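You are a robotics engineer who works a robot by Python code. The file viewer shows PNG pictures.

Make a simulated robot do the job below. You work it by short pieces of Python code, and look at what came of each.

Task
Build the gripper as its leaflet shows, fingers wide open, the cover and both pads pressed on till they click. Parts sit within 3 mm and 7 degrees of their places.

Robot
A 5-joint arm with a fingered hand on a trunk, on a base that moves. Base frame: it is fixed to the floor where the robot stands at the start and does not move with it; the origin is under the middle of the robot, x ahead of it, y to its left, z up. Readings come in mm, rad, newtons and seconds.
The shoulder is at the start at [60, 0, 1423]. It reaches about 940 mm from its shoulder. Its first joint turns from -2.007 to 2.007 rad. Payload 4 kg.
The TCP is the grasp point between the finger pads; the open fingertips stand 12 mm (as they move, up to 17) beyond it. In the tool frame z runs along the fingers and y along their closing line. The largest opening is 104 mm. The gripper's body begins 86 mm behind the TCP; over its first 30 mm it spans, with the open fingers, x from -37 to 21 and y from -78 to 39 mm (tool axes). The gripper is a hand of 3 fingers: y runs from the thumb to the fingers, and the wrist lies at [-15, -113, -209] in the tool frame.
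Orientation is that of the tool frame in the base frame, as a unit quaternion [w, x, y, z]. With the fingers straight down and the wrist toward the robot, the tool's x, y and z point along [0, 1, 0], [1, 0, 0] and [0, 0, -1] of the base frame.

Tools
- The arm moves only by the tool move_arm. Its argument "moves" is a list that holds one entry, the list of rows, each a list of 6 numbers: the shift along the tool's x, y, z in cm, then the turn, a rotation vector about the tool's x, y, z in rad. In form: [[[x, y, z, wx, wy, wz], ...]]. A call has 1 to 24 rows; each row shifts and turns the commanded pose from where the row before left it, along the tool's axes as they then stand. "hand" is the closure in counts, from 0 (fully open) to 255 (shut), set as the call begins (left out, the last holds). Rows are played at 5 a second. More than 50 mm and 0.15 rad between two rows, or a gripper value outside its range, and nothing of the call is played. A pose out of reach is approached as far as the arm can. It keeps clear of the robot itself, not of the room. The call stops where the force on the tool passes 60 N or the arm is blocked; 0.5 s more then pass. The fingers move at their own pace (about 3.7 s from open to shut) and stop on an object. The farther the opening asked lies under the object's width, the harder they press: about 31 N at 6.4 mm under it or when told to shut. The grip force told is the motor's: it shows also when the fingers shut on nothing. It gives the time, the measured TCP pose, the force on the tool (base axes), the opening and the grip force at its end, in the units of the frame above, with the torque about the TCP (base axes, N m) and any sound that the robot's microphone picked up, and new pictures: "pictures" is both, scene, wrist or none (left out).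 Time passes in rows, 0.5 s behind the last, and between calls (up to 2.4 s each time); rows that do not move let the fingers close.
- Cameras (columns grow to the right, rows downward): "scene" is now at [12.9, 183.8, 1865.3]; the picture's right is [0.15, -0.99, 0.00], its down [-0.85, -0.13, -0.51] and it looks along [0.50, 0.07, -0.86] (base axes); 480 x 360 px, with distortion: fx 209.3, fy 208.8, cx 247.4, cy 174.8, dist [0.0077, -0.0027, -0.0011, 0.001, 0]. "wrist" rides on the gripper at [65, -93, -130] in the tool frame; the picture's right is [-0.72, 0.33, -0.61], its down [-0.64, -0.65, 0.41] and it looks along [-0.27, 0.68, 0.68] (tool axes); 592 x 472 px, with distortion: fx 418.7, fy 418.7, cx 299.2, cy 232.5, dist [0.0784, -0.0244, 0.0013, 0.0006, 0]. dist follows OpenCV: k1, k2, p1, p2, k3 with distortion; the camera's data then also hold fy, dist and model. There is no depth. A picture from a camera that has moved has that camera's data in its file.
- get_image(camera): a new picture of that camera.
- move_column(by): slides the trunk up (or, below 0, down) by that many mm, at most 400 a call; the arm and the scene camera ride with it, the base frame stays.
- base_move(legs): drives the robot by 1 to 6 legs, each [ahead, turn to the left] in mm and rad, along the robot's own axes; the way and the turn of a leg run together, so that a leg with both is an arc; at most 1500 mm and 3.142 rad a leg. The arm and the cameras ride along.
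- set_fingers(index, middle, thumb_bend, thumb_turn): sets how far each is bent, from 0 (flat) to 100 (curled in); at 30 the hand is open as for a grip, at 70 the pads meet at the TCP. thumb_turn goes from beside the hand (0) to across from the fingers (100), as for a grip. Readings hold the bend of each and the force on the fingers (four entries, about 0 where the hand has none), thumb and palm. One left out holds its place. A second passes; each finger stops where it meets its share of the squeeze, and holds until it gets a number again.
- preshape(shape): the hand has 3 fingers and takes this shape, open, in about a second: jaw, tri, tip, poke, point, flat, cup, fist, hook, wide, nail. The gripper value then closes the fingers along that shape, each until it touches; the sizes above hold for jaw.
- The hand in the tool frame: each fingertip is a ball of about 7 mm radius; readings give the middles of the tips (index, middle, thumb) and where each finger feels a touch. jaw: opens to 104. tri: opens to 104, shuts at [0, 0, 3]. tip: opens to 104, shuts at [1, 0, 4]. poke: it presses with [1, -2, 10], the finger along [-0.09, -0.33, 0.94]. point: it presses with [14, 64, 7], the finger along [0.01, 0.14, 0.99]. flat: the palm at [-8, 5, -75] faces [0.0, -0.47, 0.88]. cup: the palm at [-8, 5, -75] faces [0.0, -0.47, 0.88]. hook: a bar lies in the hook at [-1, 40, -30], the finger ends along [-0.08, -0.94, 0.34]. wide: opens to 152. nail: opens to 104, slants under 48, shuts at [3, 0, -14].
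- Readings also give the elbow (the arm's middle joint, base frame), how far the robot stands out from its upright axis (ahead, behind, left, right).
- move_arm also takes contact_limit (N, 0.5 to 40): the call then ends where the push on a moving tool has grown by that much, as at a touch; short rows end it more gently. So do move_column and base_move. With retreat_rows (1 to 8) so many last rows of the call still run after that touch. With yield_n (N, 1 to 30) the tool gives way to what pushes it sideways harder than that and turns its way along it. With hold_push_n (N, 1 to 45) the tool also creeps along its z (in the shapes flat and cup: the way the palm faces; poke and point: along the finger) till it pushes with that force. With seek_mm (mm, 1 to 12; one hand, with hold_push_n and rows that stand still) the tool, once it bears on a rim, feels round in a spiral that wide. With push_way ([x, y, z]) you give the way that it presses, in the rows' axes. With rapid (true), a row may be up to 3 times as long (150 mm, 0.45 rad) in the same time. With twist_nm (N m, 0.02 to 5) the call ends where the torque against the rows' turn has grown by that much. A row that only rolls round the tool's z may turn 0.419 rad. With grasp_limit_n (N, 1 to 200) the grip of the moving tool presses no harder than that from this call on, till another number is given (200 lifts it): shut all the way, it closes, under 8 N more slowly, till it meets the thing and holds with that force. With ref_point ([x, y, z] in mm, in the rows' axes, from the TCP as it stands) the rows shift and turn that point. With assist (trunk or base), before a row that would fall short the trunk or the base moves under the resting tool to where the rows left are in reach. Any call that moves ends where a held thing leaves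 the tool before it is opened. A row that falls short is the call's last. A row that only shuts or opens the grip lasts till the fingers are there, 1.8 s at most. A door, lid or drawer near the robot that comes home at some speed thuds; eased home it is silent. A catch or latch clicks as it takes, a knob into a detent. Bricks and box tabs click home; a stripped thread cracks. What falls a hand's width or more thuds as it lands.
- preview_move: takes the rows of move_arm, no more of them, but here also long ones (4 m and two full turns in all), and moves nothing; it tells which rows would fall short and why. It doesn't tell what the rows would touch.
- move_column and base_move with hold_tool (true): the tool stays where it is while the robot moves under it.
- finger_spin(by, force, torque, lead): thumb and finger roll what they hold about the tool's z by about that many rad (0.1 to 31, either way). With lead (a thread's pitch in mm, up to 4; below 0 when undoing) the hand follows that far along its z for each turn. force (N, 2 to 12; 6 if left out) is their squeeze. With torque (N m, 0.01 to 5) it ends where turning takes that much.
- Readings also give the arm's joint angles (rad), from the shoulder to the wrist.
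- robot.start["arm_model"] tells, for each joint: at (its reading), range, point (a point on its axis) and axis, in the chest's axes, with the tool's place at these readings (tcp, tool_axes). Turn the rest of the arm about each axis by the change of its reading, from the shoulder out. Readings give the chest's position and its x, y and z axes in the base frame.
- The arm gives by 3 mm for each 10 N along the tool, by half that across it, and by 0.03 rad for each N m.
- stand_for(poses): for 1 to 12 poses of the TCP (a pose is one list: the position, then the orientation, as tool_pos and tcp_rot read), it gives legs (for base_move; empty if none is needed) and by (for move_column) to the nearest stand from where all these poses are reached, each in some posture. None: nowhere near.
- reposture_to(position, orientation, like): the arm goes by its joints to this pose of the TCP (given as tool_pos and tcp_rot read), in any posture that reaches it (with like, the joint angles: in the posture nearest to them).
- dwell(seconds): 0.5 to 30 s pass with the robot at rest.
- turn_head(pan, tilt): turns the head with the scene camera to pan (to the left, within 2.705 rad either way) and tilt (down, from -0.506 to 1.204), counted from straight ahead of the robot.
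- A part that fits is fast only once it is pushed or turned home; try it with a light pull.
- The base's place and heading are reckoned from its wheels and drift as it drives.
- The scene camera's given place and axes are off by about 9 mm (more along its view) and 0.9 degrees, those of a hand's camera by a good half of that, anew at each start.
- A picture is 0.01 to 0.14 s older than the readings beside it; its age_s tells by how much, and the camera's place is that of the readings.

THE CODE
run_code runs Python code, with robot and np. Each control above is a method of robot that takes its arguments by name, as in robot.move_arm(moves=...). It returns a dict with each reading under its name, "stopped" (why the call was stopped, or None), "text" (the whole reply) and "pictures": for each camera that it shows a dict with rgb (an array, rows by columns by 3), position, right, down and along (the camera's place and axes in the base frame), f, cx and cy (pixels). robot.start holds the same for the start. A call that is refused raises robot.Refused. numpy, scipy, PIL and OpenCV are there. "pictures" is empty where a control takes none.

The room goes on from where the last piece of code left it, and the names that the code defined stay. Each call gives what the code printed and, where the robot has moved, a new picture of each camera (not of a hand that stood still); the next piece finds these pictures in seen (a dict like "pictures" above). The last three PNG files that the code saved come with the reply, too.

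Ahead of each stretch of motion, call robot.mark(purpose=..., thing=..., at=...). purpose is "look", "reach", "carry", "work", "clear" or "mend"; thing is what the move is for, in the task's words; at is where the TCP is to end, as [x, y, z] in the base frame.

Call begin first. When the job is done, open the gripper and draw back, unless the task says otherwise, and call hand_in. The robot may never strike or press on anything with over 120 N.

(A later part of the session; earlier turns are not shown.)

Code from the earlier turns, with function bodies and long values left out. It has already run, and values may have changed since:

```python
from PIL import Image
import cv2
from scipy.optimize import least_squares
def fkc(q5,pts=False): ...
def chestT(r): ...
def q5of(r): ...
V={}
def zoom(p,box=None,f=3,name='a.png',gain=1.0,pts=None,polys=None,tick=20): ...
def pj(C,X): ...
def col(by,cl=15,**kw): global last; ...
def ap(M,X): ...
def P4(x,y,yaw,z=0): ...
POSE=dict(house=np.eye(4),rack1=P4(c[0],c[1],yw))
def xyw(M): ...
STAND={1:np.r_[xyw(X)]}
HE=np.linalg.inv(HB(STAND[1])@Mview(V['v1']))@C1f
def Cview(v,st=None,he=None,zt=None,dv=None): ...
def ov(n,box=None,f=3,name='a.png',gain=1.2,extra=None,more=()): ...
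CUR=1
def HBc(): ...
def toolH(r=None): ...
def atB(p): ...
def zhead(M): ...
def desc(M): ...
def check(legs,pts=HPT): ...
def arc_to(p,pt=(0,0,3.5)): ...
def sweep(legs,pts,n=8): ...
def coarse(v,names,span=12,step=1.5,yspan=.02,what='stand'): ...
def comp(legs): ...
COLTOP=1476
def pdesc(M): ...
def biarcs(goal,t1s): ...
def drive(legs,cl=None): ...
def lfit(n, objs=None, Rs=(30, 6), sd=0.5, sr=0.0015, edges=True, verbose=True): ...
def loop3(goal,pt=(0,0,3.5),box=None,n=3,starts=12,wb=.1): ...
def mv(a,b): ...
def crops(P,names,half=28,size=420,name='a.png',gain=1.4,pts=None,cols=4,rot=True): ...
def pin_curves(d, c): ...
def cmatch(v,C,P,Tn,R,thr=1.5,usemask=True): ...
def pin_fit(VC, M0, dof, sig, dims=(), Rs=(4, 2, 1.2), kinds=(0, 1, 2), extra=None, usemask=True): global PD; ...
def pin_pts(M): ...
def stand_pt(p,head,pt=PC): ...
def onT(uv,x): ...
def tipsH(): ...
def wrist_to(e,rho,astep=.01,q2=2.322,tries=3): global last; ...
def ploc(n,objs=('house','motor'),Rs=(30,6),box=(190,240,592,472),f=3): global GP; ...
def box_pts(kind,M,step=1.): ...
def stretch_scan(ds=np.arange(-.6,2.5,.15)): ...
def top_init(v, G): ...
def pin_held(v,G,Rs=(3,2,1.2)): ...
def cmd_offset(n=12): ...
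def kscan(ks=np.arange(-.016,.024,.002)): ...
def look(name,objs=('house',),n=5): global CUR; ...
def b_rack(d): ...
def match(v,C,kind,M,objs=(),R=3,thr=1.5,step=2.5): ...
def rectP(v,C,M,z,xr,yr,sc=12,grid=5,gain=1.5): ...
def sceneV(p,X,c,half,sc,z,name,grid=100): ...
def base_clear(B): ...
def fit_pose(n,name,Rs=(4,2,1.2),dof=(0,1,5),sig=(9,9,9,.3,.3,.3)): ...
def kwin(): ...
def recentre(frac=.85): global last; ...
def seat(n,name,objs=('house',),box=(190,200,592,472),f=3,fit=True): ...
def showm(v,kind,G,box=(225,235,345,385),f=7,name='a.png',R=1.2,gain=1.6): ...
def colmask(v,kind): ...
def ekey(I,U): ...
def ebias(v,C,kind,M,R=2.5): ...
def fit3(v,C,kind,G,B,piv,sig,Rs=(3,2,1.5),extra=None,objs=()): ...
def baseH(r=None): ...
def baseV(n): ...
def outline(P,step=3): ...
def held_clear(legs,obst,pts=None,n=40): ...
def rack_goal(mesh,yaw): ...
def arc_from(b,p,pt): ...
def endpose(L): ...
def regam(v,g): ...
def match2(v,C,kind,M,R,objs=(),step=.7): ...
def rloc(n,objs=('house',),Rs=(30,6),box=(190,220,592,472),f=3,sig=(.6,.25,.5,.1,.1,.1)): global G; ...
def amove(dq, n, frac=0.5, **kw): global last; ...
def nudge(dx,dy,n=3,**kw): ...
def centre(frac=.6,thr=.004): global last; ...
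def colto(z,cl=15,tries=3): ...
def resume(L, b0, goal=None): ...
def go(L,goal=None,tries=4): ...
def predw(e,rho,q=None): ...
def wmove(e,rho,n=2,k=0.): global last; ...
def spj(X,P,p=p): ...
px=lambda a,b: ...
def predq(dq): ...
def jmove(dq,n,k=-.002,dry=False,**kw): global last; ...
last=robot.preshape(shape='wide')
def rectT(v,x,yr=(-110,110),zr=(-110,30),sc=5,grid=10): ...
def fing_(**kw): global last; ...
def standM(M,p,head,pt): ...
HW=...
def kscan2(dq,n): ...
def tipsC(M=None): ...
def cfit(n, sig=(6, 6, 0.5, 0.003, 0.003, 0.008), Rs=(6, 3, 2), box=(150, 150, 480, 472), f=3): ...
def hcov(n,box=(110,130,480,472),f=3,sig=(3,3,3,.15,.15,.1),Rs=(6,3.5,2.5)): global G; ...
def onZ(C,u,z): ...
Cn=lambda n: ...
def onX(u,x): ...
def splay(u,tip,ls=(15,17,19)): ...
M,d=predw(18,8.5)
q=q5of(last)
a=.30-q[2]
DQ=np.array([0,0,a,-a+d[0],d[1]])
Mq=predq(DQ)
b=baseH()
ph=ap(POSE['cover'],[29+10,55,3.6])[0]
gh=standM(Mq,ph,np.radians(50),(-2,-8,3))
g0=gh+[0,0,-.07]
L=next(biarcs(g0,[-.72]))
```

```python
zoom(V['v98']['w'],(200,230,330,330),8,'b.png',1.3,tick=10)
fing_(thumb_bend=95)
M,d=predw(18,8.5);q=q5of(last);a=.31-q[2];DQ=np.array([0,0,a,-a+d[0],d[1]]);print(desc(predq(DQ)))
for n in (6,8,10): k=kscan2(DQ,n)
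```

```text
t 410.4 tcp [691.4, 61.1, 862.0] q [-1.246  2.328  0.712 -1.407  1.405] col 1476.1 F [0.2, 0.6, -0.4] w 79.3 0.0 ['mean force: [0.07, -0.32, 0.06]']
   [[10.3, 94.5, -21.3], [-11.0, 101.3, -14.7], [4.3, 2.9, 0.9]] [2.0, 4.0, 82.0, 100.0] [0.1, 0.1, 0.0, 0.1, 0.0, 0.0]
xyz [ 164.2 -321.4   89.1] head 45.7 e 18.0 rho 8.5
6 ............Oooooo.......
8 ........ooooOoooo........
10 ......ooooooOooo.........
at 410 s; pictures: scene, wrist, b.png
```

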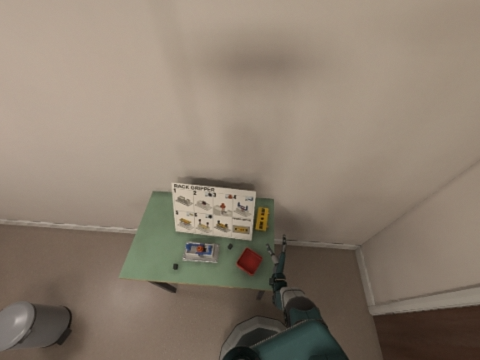

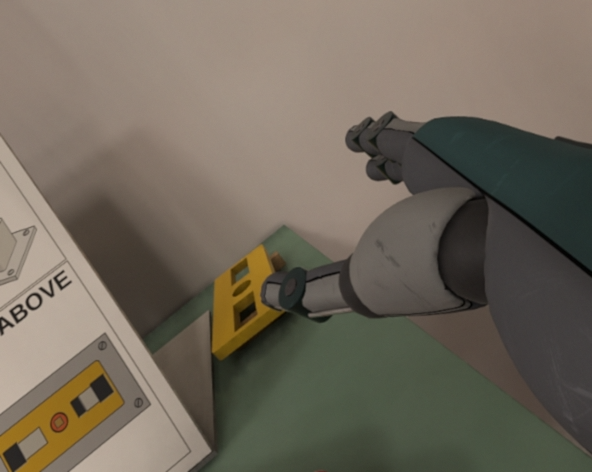

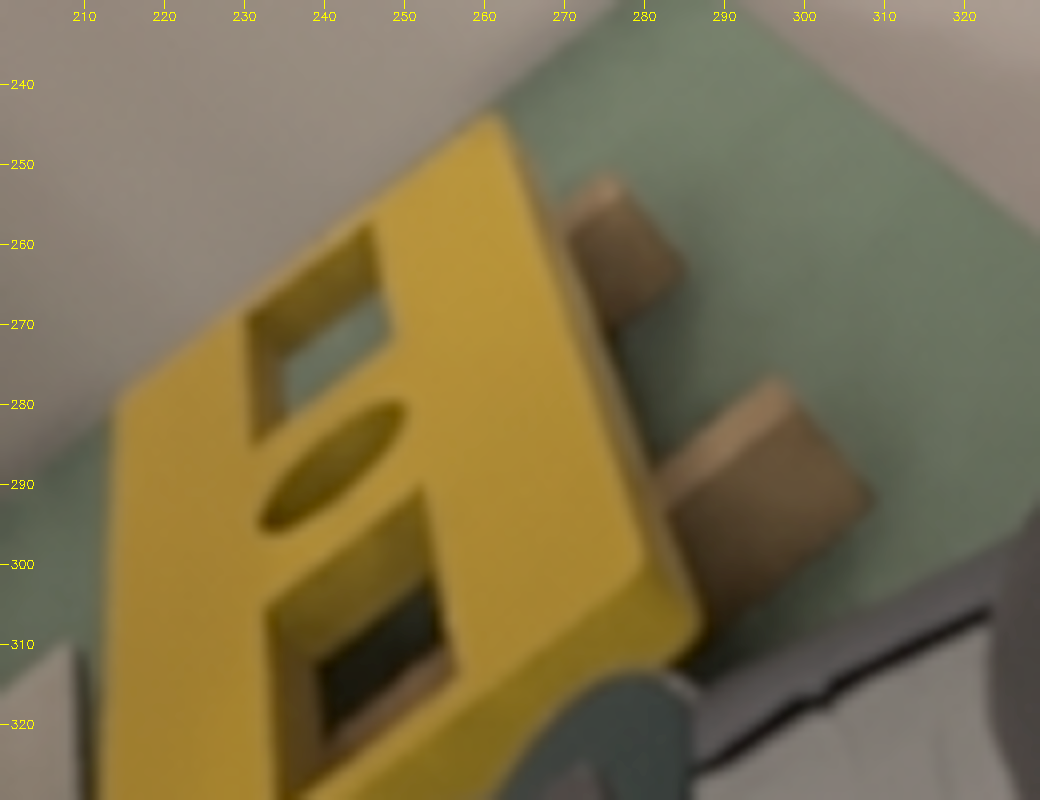

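```python
C=Cview(V['v98']);print([onZ(C,u,12.65).round(1) for u in [(296,276),(298.5,279),(275,251),(277,254)]],onZ(C,(309,292),-.9))
a=.33-q[2];DQ=np.array([0,0,a,-a+d[0],d[1]]);QT=q+DQ
jmove(DQ,8,k=-.001);print(last['fingertips'],last['bend'])
```

```text
[array([ 166.8, -348.9]), array([ 159.4, -348.9]), array([ 245.2, -349.5]), array([ 234.8, -349.1])] [ 159.702 -348.836]
t 412.3 tcp [769.6, 111.0, 876.1] q [-1.246  2.334  0.422 -1.059  1.304] col 1476.3 F [-0.3, -0.1, 0.5] w 57.4 0.1 ["out of reach, approached as far as the arm can: row 7 (row 7: the arm would meet the robot's body; short by 8.0 mm and 0.017 rad)", "stopped in row 8: the arm was blocked (arm near the robot's body); the commanded pose is now the measured one"]
xyz [ 128.8 -326.4   74.7] head 44.9 e 15.1 rho 7.7
[[10.3, 94.5, -21.3], [-11.0, 101.3, -14.7], [15.9, 21.9, -14.7]] [2.0, 4.0, 100.0, 68.0]
at 412 s; pictures: scene, wrist
```

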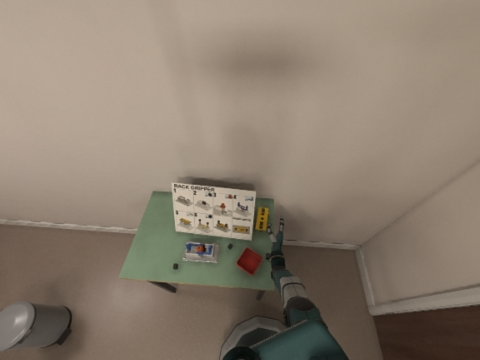

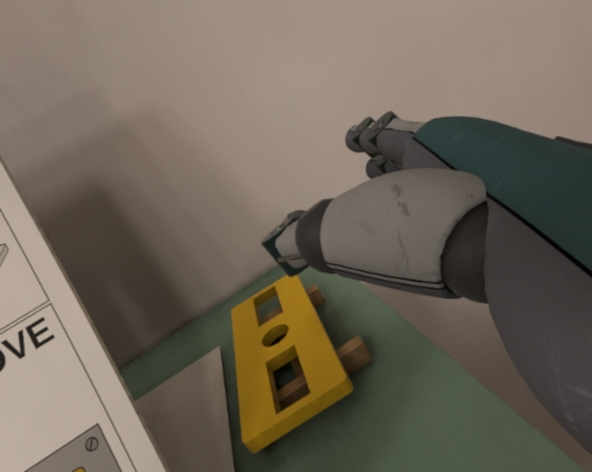

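```python
v=look('v99',['cover']);cfit('v99',box=(200,250,400,472),f=4)
ims=[rectP(V[n],Cview(V[n]),np.eye(4),12.65,(120,290),(-385,-255),3.4,10,1.3) for n in ['v12','v90','v98','v99']]
Image.fromarray(np.hstack(ims)).save('b.png')
crops([185,-320,10],['v32','v24','v99','v97'],half=55,size=600,cols=2,name='c.png')
```

```text
fit [ 1.25 -2.59  0.06] [-0.16  0.06 -0.09] +- [0.09 0.29 0.19] [0.07 0.13 0.06] 447 0.13
xyz [ 126.3 -327.5   74.8] head 45.0 e 15.1 rho 7.5 [ 0.12  0.02 -0.03  0.   -0.    0.  ] [[-96.8, 13.9, 89.5], [-102.2, 5.9, 68.3], [-44.9, 65.1, 83.7], [-41.4, 70.1, 61.5]]
at 412 s; pictures: a.png, b.png, c.png
```

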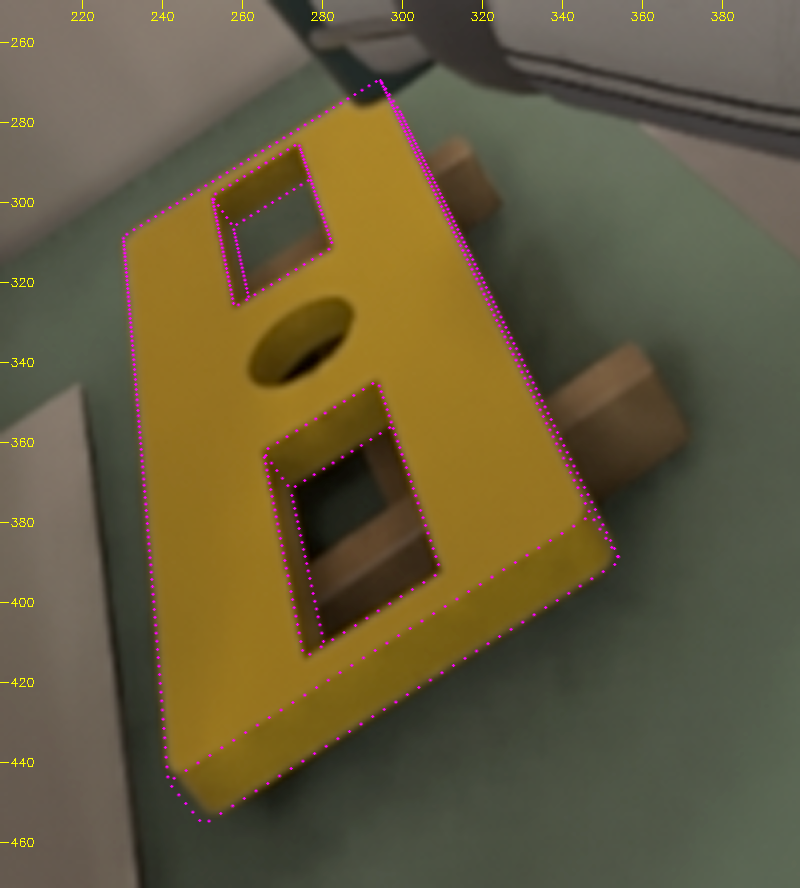

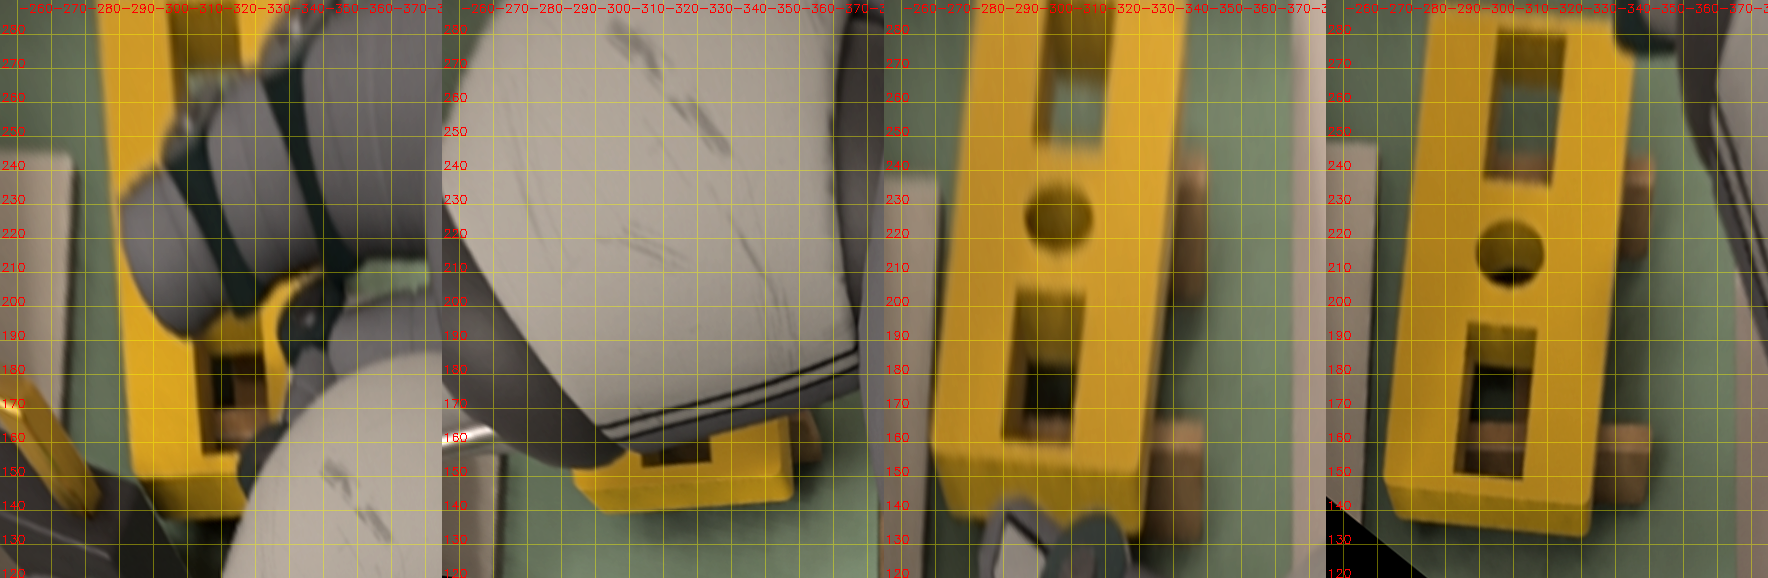

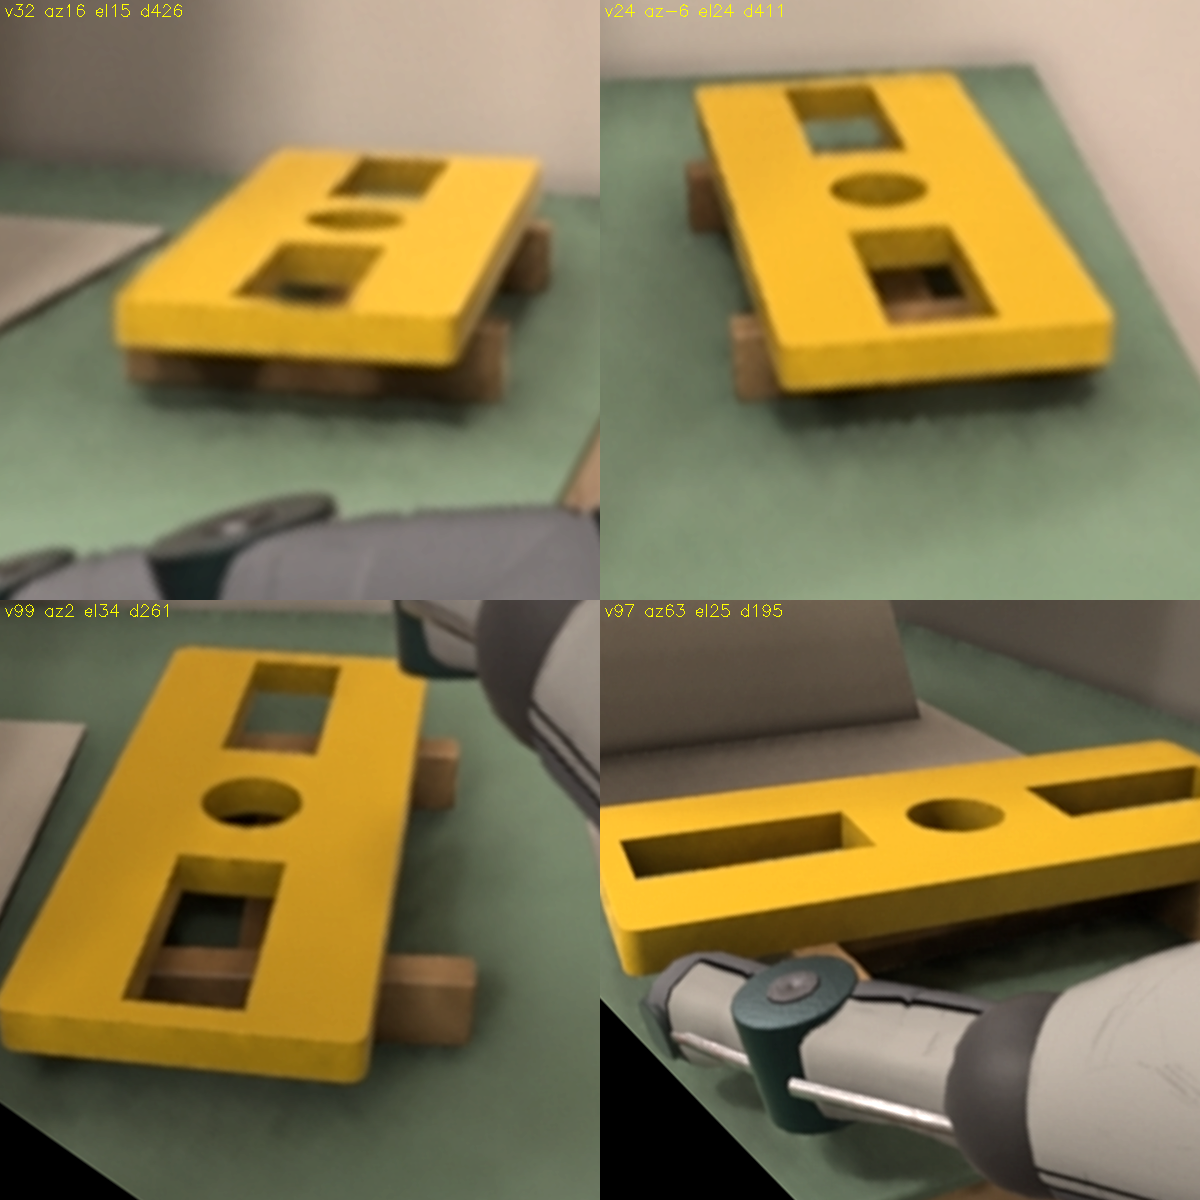

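```python
fing_(thumb_bend=76)
def elbow_to(q3,e,rho,n=None,k=None,q2=2.323):
    M,d=predw(e,rho);q=q5of(last);a=(q2+q3)-(q[1]+q[2]) if q2 else q3-q[2];dq=np.array([0,0,a,-a+d[0],d[1]]);print(dq.round(3),'->',desc(predq(dq)))
    n=n or int(max(1,np.ceil(abs(a)/.05),np.ceil(np.linalg.norm(d)/.06)));kk=kscan2(dq,n)
    if kk is not None: return jmove(dq,n,k=kk if k is None else k)
elbow_to(.33,18,8.5);print(last['fingertips'],last['bend'])
```

```text
t 413.6 tcp [769.7, 111.1, 875.8] q [-1.246  2.334  0.422 -1.059  1.306] col 1476.3 F [0.2, 0.3, 0.2] w 87.0 0.1 ['mean force: [-0.08, 0.06, -0.01]']
   [[10.3, 94.5, -21.3], [-11.0, 101.3, -14.7], [29.3, -3.3, -0.9]] [2.0, 4.0, 79.0, 60.0] [0.1, 0.0, 0.0, 0.0, 0.0, 0.1]
[ 0.     0.    -0.103  0.132 -0.046] -> xyz [ 156.7 -324.1   84.9] head 45.8 e 18.0 rho 8.5
3 ...oooooooooOoooooo......
t 414.8 tcp [793.5, 128.4, 887.1] q [-1.248  2.339  0.311 -0.927  1.262] col 1476.2 F [0.2, -0.5, 0.5] w 97.1 0.0 []
xyz [ 155.7 -320.8   85.1] head 45.9 e 17.8 rho 8.5
[[10.3, 94.5, -21.3], [-11.0, 101.3, -14.7], [31.0, -13.0, 2.0]] [2.0, 4.0, 75.0, 65.0]
at 415 s; pictures: scene, wrist
```

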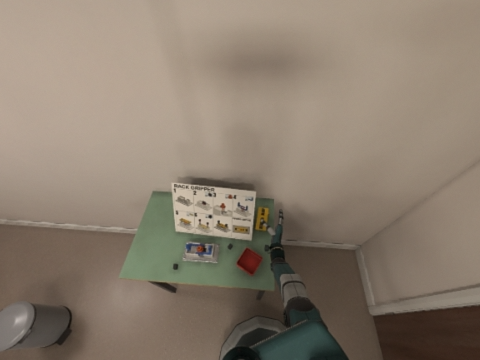

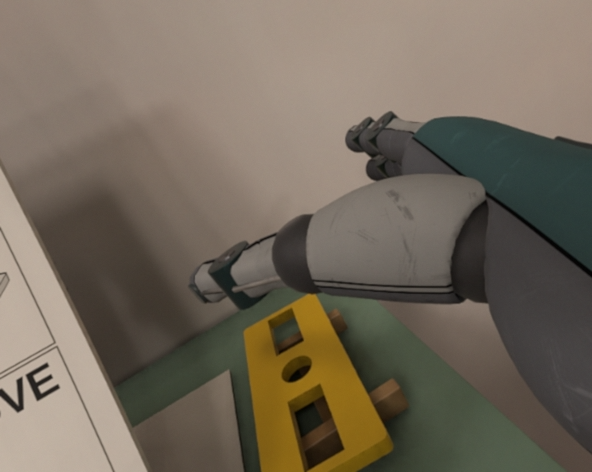

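```python
fing_(thumb_bend=70,thumb_turn=100)
jmove([0,0,0,0,0],1,k=-.008)
col(-45,None)
print(last['fingertips'],last['bend'])
v=look('v100',['cover']);cfit('v100',box=(150,180,450,472),f=3)
F=np.array(last['fingertips']);im=rectT(v,F[2,0]+8,(-70,30),(-70,20),6);cv2.circle(im,(int((F[2,1]+70)*6),int((20-F[2,2])*6)),42,(255,0,255),1);Image.fromarray(im).save('b.png')
```

```text
t 416.1 tcp [793.4, 128.1, 887.2] q [-1.246  2.339  0.311 -0.927  1.262] col 1476.2 F [-0.6, -0.1, 0.0] w 107.8 0.0 ['mean force: [0.11, 0.03, -0.04]']
   [[10.3, 94.5, -21.3], [-11.0, 101.3, -14.7], [9.7, -24.9, 6.2]] [2.0, 4.0, 33.0, 97.0] [0.1, 0.0, 0.0, 0.0, 0.1, 0.0]
t 416.8 tcp [793.4, 128.1, 887.2] q [-1.246  2.339  0.311 -0.927  1.262] col 1476.2 F [-1.6, 0.5, 0.0] w 107.7 0.0 []
xyz [ 155.8 -322.1   85.2] head 45.7 e 17.8 rho 8.5
t 418.2 tcp [792.8, 127.8, 840.3] q [-1.246  2.323  0.34  -0.941  1.262] col 1429.9 F [0.0, -0.3, -0.3] w 107.6 0.2 []
[[10.3, 94.5, -21.3], [-11.0, 101.3, -14.7], [-3.3, -24.2, 6.4]] [2.0, 4.0, 33.0, 100.0]
fit [-1.2  -0.69  0.11] [-0.22 -0.02 -0.01] +- [0.06 0.21 0.12] [0.05 0.11 0.05] 499 0.13
xyz [ 156.  -323.6   40.1] head 45.8 e 17.9 rho 8.4 [ 0.06  0.01 -0.02  0.   -0.    0.  ] [[-88.1, -16.2, 57.1], [-94.5, -23.9, 36.0], [0.3, 59.5, 18.5], [-34.4, 40.8, 27.5]]
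at 418 s; pictures: scene, wrist, a.png, b.png
```

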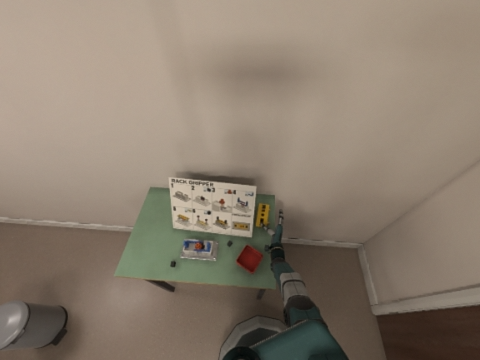

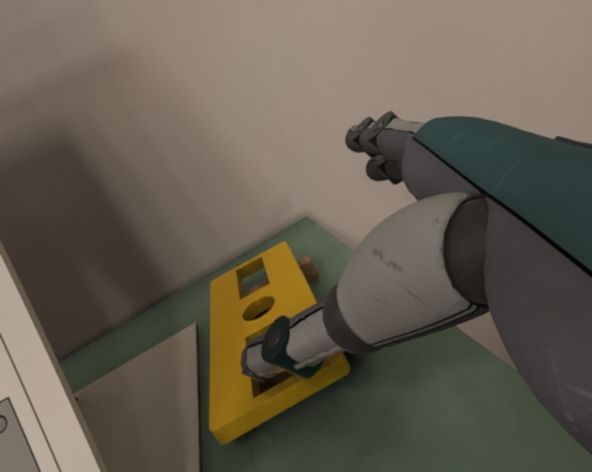

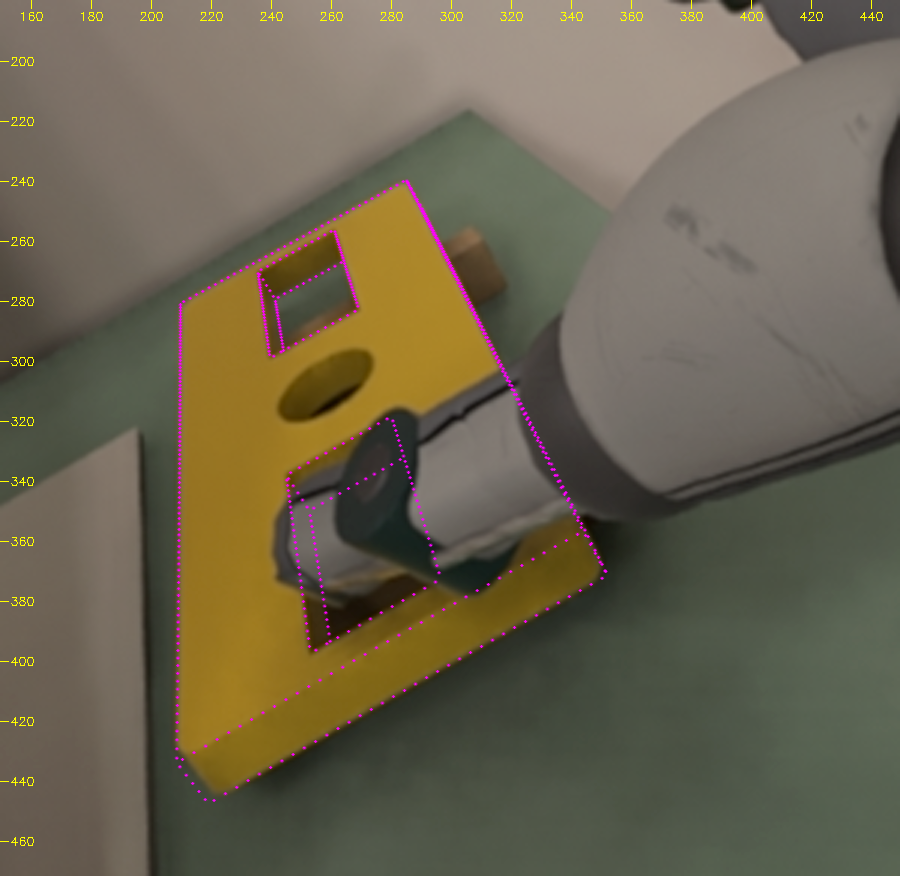

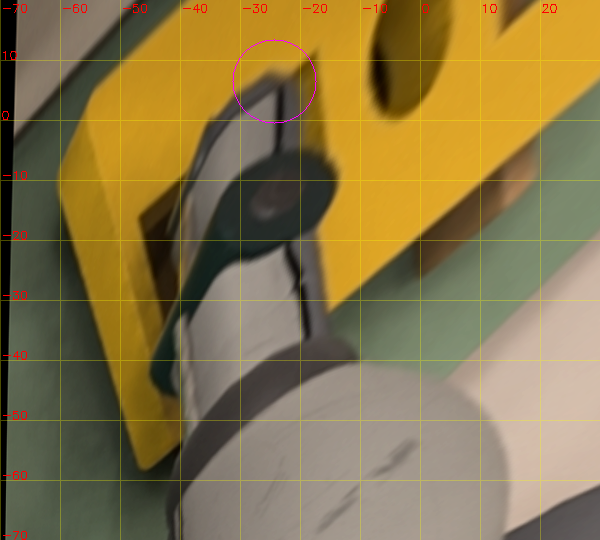

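```python
fing_(thumb_bend=79,thumb_turn=100)
v=look('v101',['cover']);cfit('v101',box=(150,180,450,472),f=3)
def thumbpic(v,name='b.png'):
    F=np.array(v['r']['fingertips']);im=rectT(v,F[2,0]+8,(-70,30),(-70,20),6);cv2.circle(im,(int((F[2,1]+70)*6),int((20-F[2,2])*6)),42,(255,0,255),1);Image.fromarray(im).save(name)
thumbpic(v)
```

```text
t 419.5 tcp [792.8, 127.8, 840.5] q [-1.246  2.32   0.346 -0.942  1.262] col 1429.8 F [0.2, -0.6, 0.1] w 96.8 0.0 ['mean force: [0.22, -0.09, 0.04]']
   [[10.3, 94.5, -21.3], [-11.0, 101.3, -14.7], [0.1, -13.4, 6.5]] [2.0, 4.0, 33.0, 100.0] [0.0, 0.0, 0.0, 0.1, 0.0, 0.1]
fit [-0.04  0.33 -0.54] [-0.09 -0.01  0.06] +- [0.09 0.29 0.17] [0.07 0.12 0.07] 446 0.12
xyz [ 156.1 -323.6   40.2] head 45.7 e 17.9 rho 8.4 [ 0.58  0.09 -0.19  0.   -0.    0.  ] [[-88.1, -16.2, 57.2], [-94.6, -23.9, 36.2], [-5.1, 50.7, 23.3], [-34.4, 40.7, 27.6]]
at 419 s; pictures: scene, wrist, a.png, b.png
```

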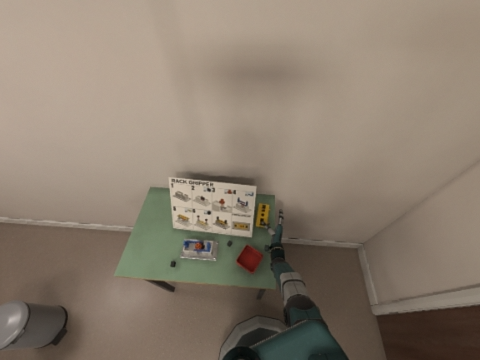

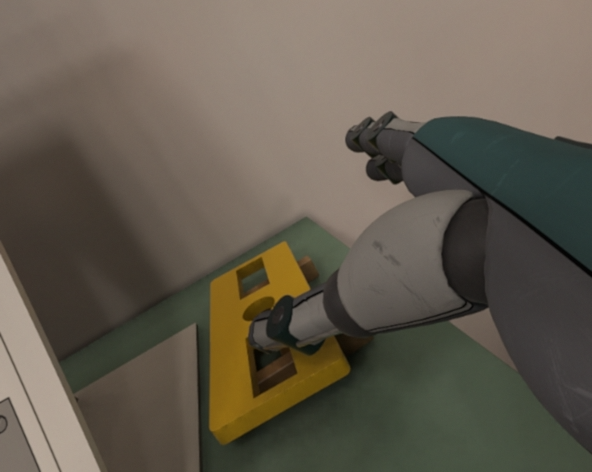

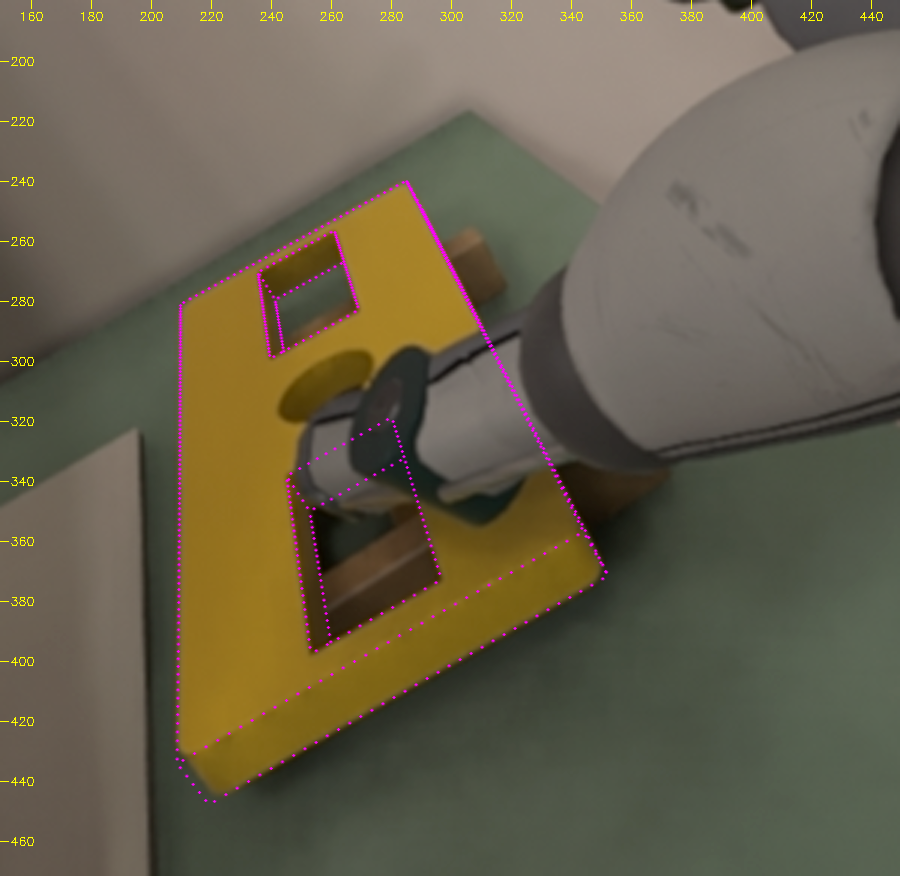

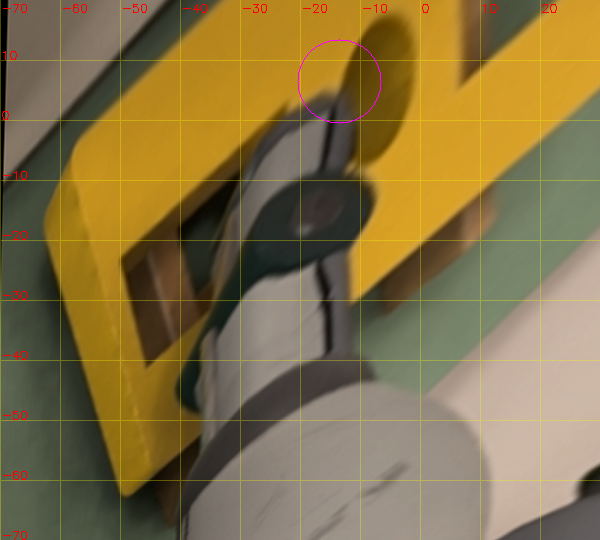

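```python
def nudge2(dx,dy,n=1,**kw):
    q=q5of(last);X=HBc()@chestT(last);f=lambda d:(X@fkc(q+d))[:3,3]
    A=np.array([[1,0,0,0,0],[0,0,1,-1,0]],float);J=np.array([(f(a*1e-4)-f(a*0))/1e-4 for a in A]).T
    c=np.linalg.solve(J[:2],[dx,dy]);print('nudge',c.round(4),'dz %.1f'%(J[2]@c));k=kscan2(c@A,n);return jmove(c@A,n,k=k,**kw)
nudge2(6,5,2);print(tipsC())
colto(last['chest position'][2]-(tipsC()[2][2]-10.3),1.2);print(tipsC(),last['finger forces'])
v=look('v102',['cover']);cfit('v102',box=(150,180,450,472),f=3)
```

```text
nudge [-0.007 -0.023] dz 4.4
2 ............|...........o
t 420.3 tcp [793.2, 129.3, 841.4] q [-1.248  2.332  0.319 -0.929  1.262] col 1429.8 F [-0.4, 0.3, 0.1] w 96.6 0.1 ["stopped in row 2: the arm was blocked (arm near the robot's body); the commanded pose is now the measured one"]
xyz [ 157.2 -322.2   40.3] head 45.8 e 17.7 rho 8.6
[[-86.5, -17.3, 57.6], [-92.9, -25.1, 36.5], [-4.7, 51.2, 23.7], [-32.9, 39.6, 27.7]]
q2 2.332 win (np.float64(-0.002), np.float64(0.046))
t 420.6 tcp [793.2, 129.2, 841.4] q [-1.248  2.332  0.319 -0.929  1.262] col 1429.8 F [-0.7, 1.0, -0.8] w 96.6 0.0 []
t 422.1 tcp [794.1, 129.7, 833.2] q [-1.248  2.332  0.318 -0.927  1.262] col 1419.8 F [0.0, 0.1, 0.1] w 103.4 0.7 ['stopped: the force on the tool changed by as much as was asked; the commanded pose is now the measured one']
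[[-85.7, -16.6, 47.5], [-92.1, -24.3, 26.5], [-0.3, 56.2, 12.2], [-32.1, 40.4, 17.7]] [0.0, 0.0, 0.1, 0.1, 0.0, 0.1]
fit [1.57 0.96 0.18] [-0.18 -0.01  0.03] +- [0.05 0.22 0.11] [0.05 0.11 0.05] 507 0.13
xyz [ 157.4 -323.    30.3] head 45.8 e 17.9 rho 8.4 [-0.04 -0.01  0.01  0.   -0.    0.  ] [[-87.3, -17.7, 47.3], [-93.7, -25.3, 26.2], [-1.9, 55.2, 12.2], [-33.7, 39.4, 17.7]]
at 422 s; pictures: scene, wrist, a.png
```

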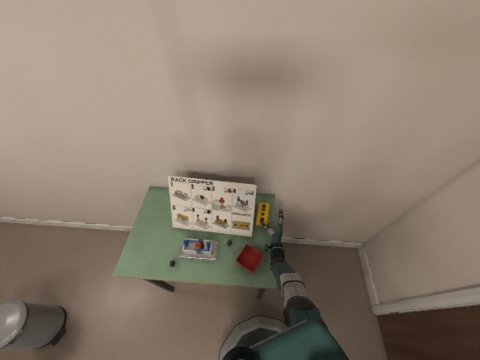

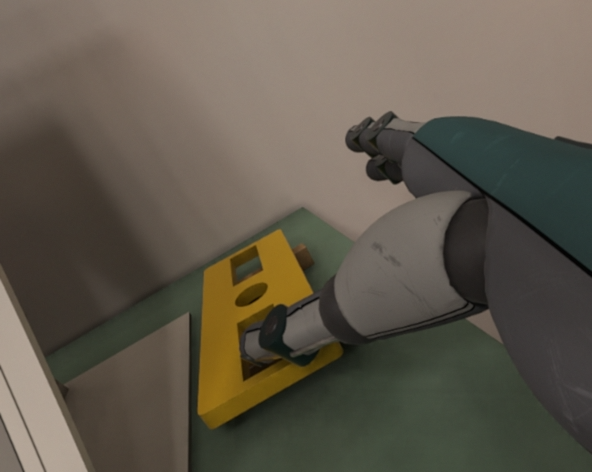

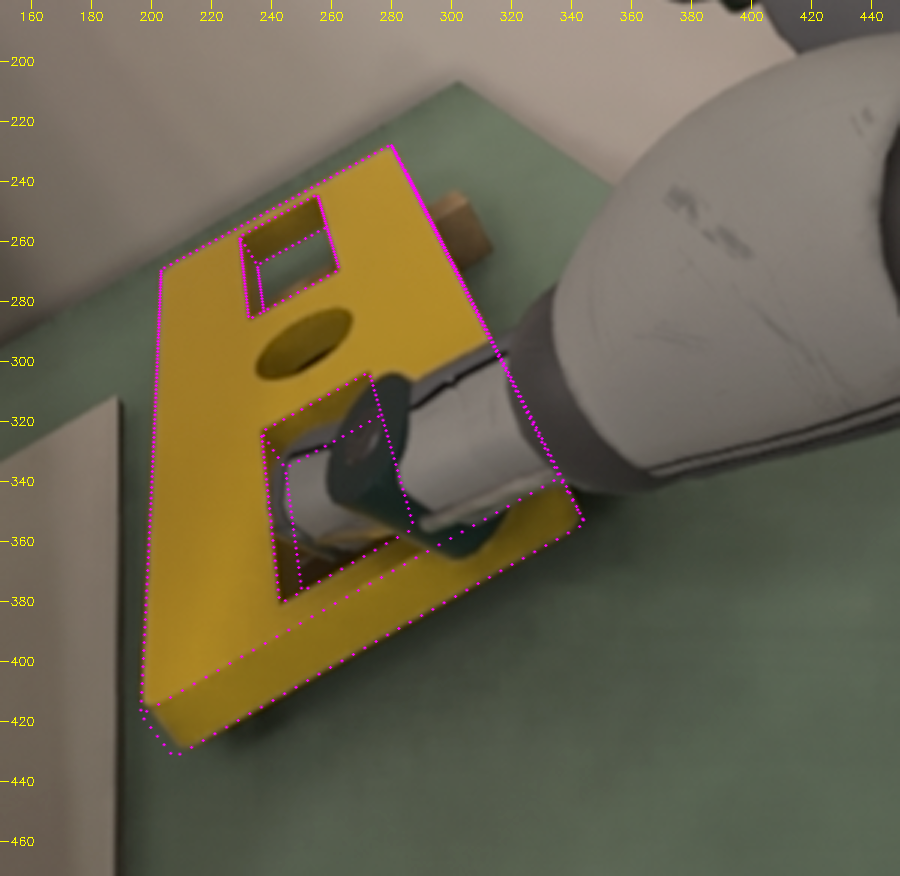

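```python
print(last['fingertips'])
tp=np.array(last['fingertips'][2]);L=arc_to(ap(POSE['cover'],[.5,45.5,0])[0],tp);drive(comp(L),3);print(tipsC())
v=look('v103',['cover']);cfit('v103',box=(150,180,450,472),f=3)
```

```text
[[10.3, 94.5, -21.3], [-11.0, 101.3, -14.7], [-0.7, -19.6, 5.1]]
arc [31.295  0.045] final head 48.39217648799324
q2 2.332 win (np.float64(-0.014), np.float64(0.012))
t 423.5 tcp [803.8, 136.3, 831.2] q [-1.248  2.332  0.318 -0.927  1.262] col 1419.7 F [0.7, -0.3, -0.1] w 97.5 0.1 []
  base want [-497.916 -406.945   -1.093] odom [-497.403 -404.135   -1.093] xyz [ 169.8 -319.3   30.4] head 48.6 e 17.8 rho 8.6
[[-79.3, -32.8, 47.6], [-85.4, -40.8, 26.5], [-0.1, 39.2, 12.2], [-28.5, 26.7, 17.7]]
fit [ 0.56 -3.38 -0.32] [-0.28  0.08  2.69] +- [0.09 0.27 0.16] [0.07 0.11 0.07] 427 0.12
xyz [ 166.  -317.8   30.8] head 45.9 e 17.9 rho 8.3 [ 0.45  0.07 -0.14  0.   -0.    0.  ] [[-81.3, -25.8, 47.6], [-87.6, -33.5, 26.6], [1.3, 42.6, 12.7], [-27.7, 31.3, 18.2]]
at 424 s; pictures: scene, wrist, a.png
```

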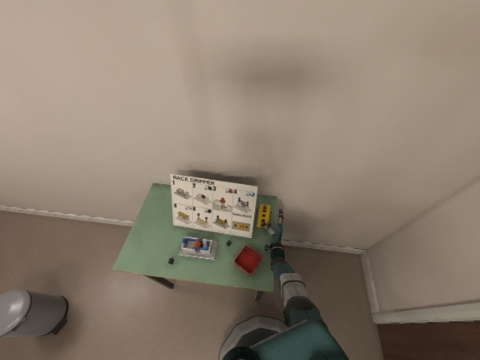

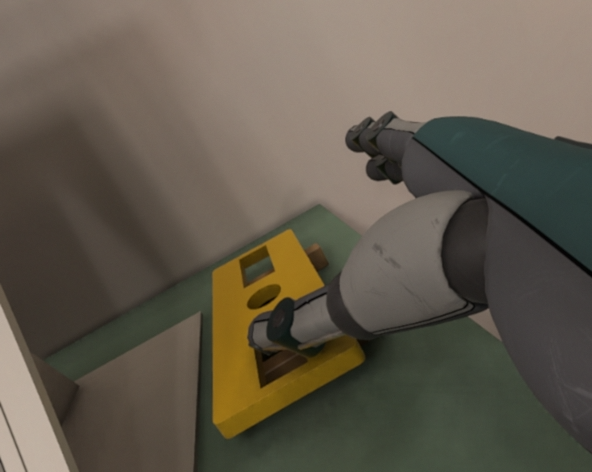

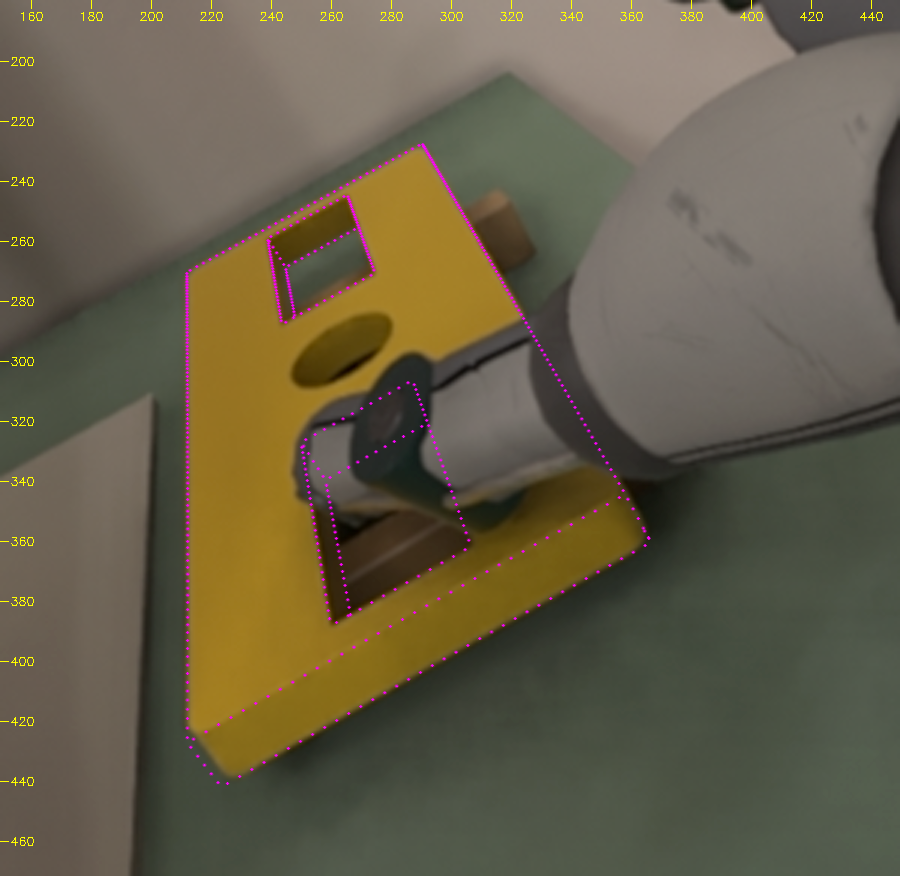

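```python
def setstand(x,y,hd):
    M0=toolH();Dp=P4(x,y,np.radians(hd))@np.linalg.inv(P4(*M0[:2,3],zhead(M0)));STAND[CUR]=xyw(Dp@P4(*STAND[CUR]));return Dp
Dp=setstand(169.8,-319.3,48.6);POSE['cover']=Dp@POSE['cover'];print(pdesc(POSE['cover']))
print('plate corner',[onZ(Cview(V[n]),u,1).round(1) for n,u in [('v100',(195.5,323)),('v102',(189.5,312)),('v103',(201,311))]])
col(-2,2);print(tipsC(),last['finger forces'])
drive([[4,-.043]],3);print(tipsC(),last['finger forces'])
def cpose(n,span=16,yspan=.3,box=(150,150,450,472),f=3):
    v=V[n];v['objs']=['cover']
    if span: coarse(v,['cover'],span,2,yspan,'pose')
    M=fit3(v,Cview(v),'cover',POSE['cover'],{},(0,0,3.6),(6,6,.7,.01,.01,.1),(7,4,2));POSE['cover']=M;print(pdesc(M),tipsC());ov(n,box,f)
look('v104',['cover']);POSE['cover']=P4(204,-322,np.radians(102),13);cpose('v104')
```

```text
xyz [ 205.5 -309.9   13. ] tilt(x,y) [0. 0.] yaw 86.9
plate corner [array([ 268. , -265.5]), array([ 268.1, -266. ]), array([ 270.6, -265.1])]
t 424.5 tcp [804.2, 136.4, 829.7] q [-1.248  2.33   0.319 -0.927  1.262] col 1417.8 F [0.4, -0.3, 1.9] w 98.9 0.6 ['touch: [-, -, [-9.2, -21.7, -12.8]]']
[[-81.8, -26.0, 46.5], [-88.2, -33.8, 25.4], [1.1, 43.9, 12.6], [-28.3, 31.0, 16.6]] [0.0, 0.0, 0.1, 0.0, 1.5, 0.0]
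q2 2.33 win (np.float64(-0.012), np.float64(0.012))
t 426.8 tcp [817.2, 120.8, 834.4] q [-1.248  2.307  0.354 -0.942  1.265] col 1418.1 F [-0.8, -0.9, 5.7] w 97.0 3.2 ['touch: [-, -, [-15.2, -14.2, 10.2]]', "stopped in leg 1: the force on the tool changed by as much as was asked; the commanded pose now lies on the row's line, as far along as the tool got"]
  base want [-496.033 -409.068   -1.136] odom [-495.571 -408.615   -1.121] xyz [ 177.3 -341.3   33.6] head 46.9 e 17.5 rho 8.6
[[-104.6, -32.3, 50.7], [-111.1, -39.9, 29.7], [-26.3, 34.2, 9.1], [-49.4, 23.1, 20.9]] [0.1, 0.0, 0.1, 0.0, 6.4, 0.1]
coarse 2.5 -0.15 [ 12. -10.]
fit [0.33 4.39 0.96] [ 0.61 -0.18  0.83] +- [0.07 0.61 0.22] [0.16 0.5  0.07] 156 0.34
xyz [ 211.8 -332.4   14. ] tilt(x,y) [ 0.6 -0.1] yaw 94.2 [[-84.8, -13.5, 50.2], [-92.3, -20.5, 29.2], [1.3, 42.0, 7.6], [-23.0, 34.0, 19.7]]
at 427 s; pictures: scene, wrist, a.png
```

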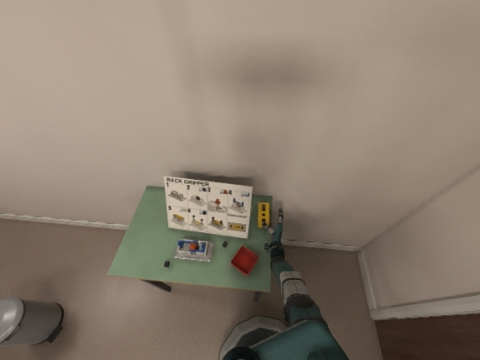

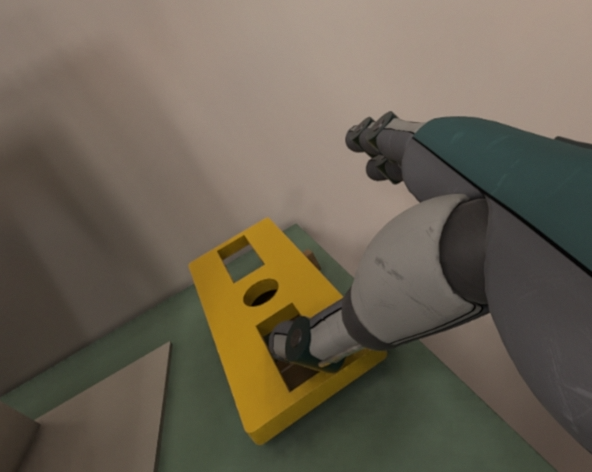

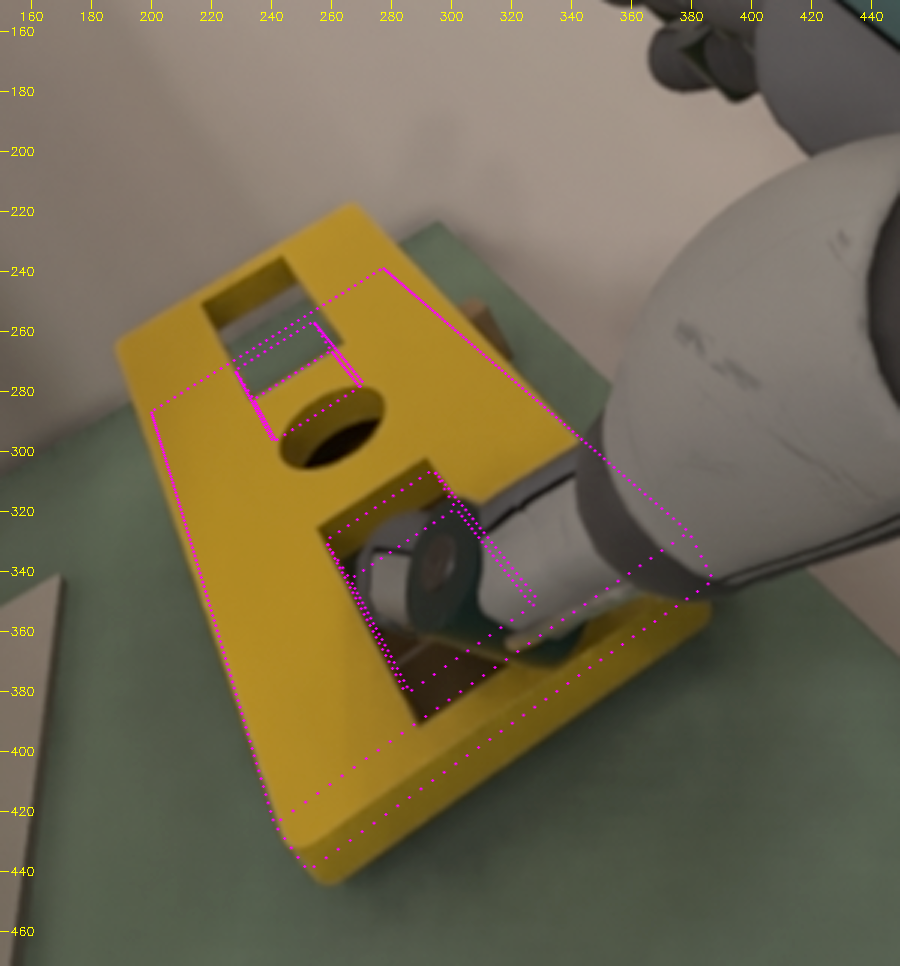

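```python
print(last['fingertips'])
col(16,20);print(last['fingertips'],last['finger forces'],last['bend'])
look('v105',['cover']);POSE['cover']=P4(210,-328,np.radians(100),13);cpose('v105',12,.15)
```

```text
[[10.3, 94.5, -21.3], [-11.0, 101.3, -14.7], [-9.4, -11.9, 3.0]]
t 428.6 tcp [816.3, 120.4, 848.2] q [-1.248  2.311  0.351 -0.941  1.264] col 1433.0 F [0.3, -0.3, 0.4] w 99.9 0.1 []
[[10.3, 94.5, -21.3], [-11.0, 101.3, -14.7], [-12.7, -14.9, 3.8]] [0.0, 0.0, 0.0, 0.0, 0.0, 0.0] [2.0, 4.0, 80.0, 100.0]
coarse 4.7 -0.075 [-4. -4.]
fit [ 0.51 -1.64 -0.54] [-0.25  0.07  0.62] +- [0.04 0.26 0.18] [0.08 0.14 0.04] 461 0.12
xyz [ 207.7 -331.6   12.5] tilt(x,y) [-0.3  0. ] yaw 96.3 [[-87.9, -12.1, 63.9], [-95.6, -18.5, 42.8], [2.0, 42.8, 18.8], [-24.3, 33.7, 34.4]]
at 429 s; pictures: scene, wrist, a.png
```

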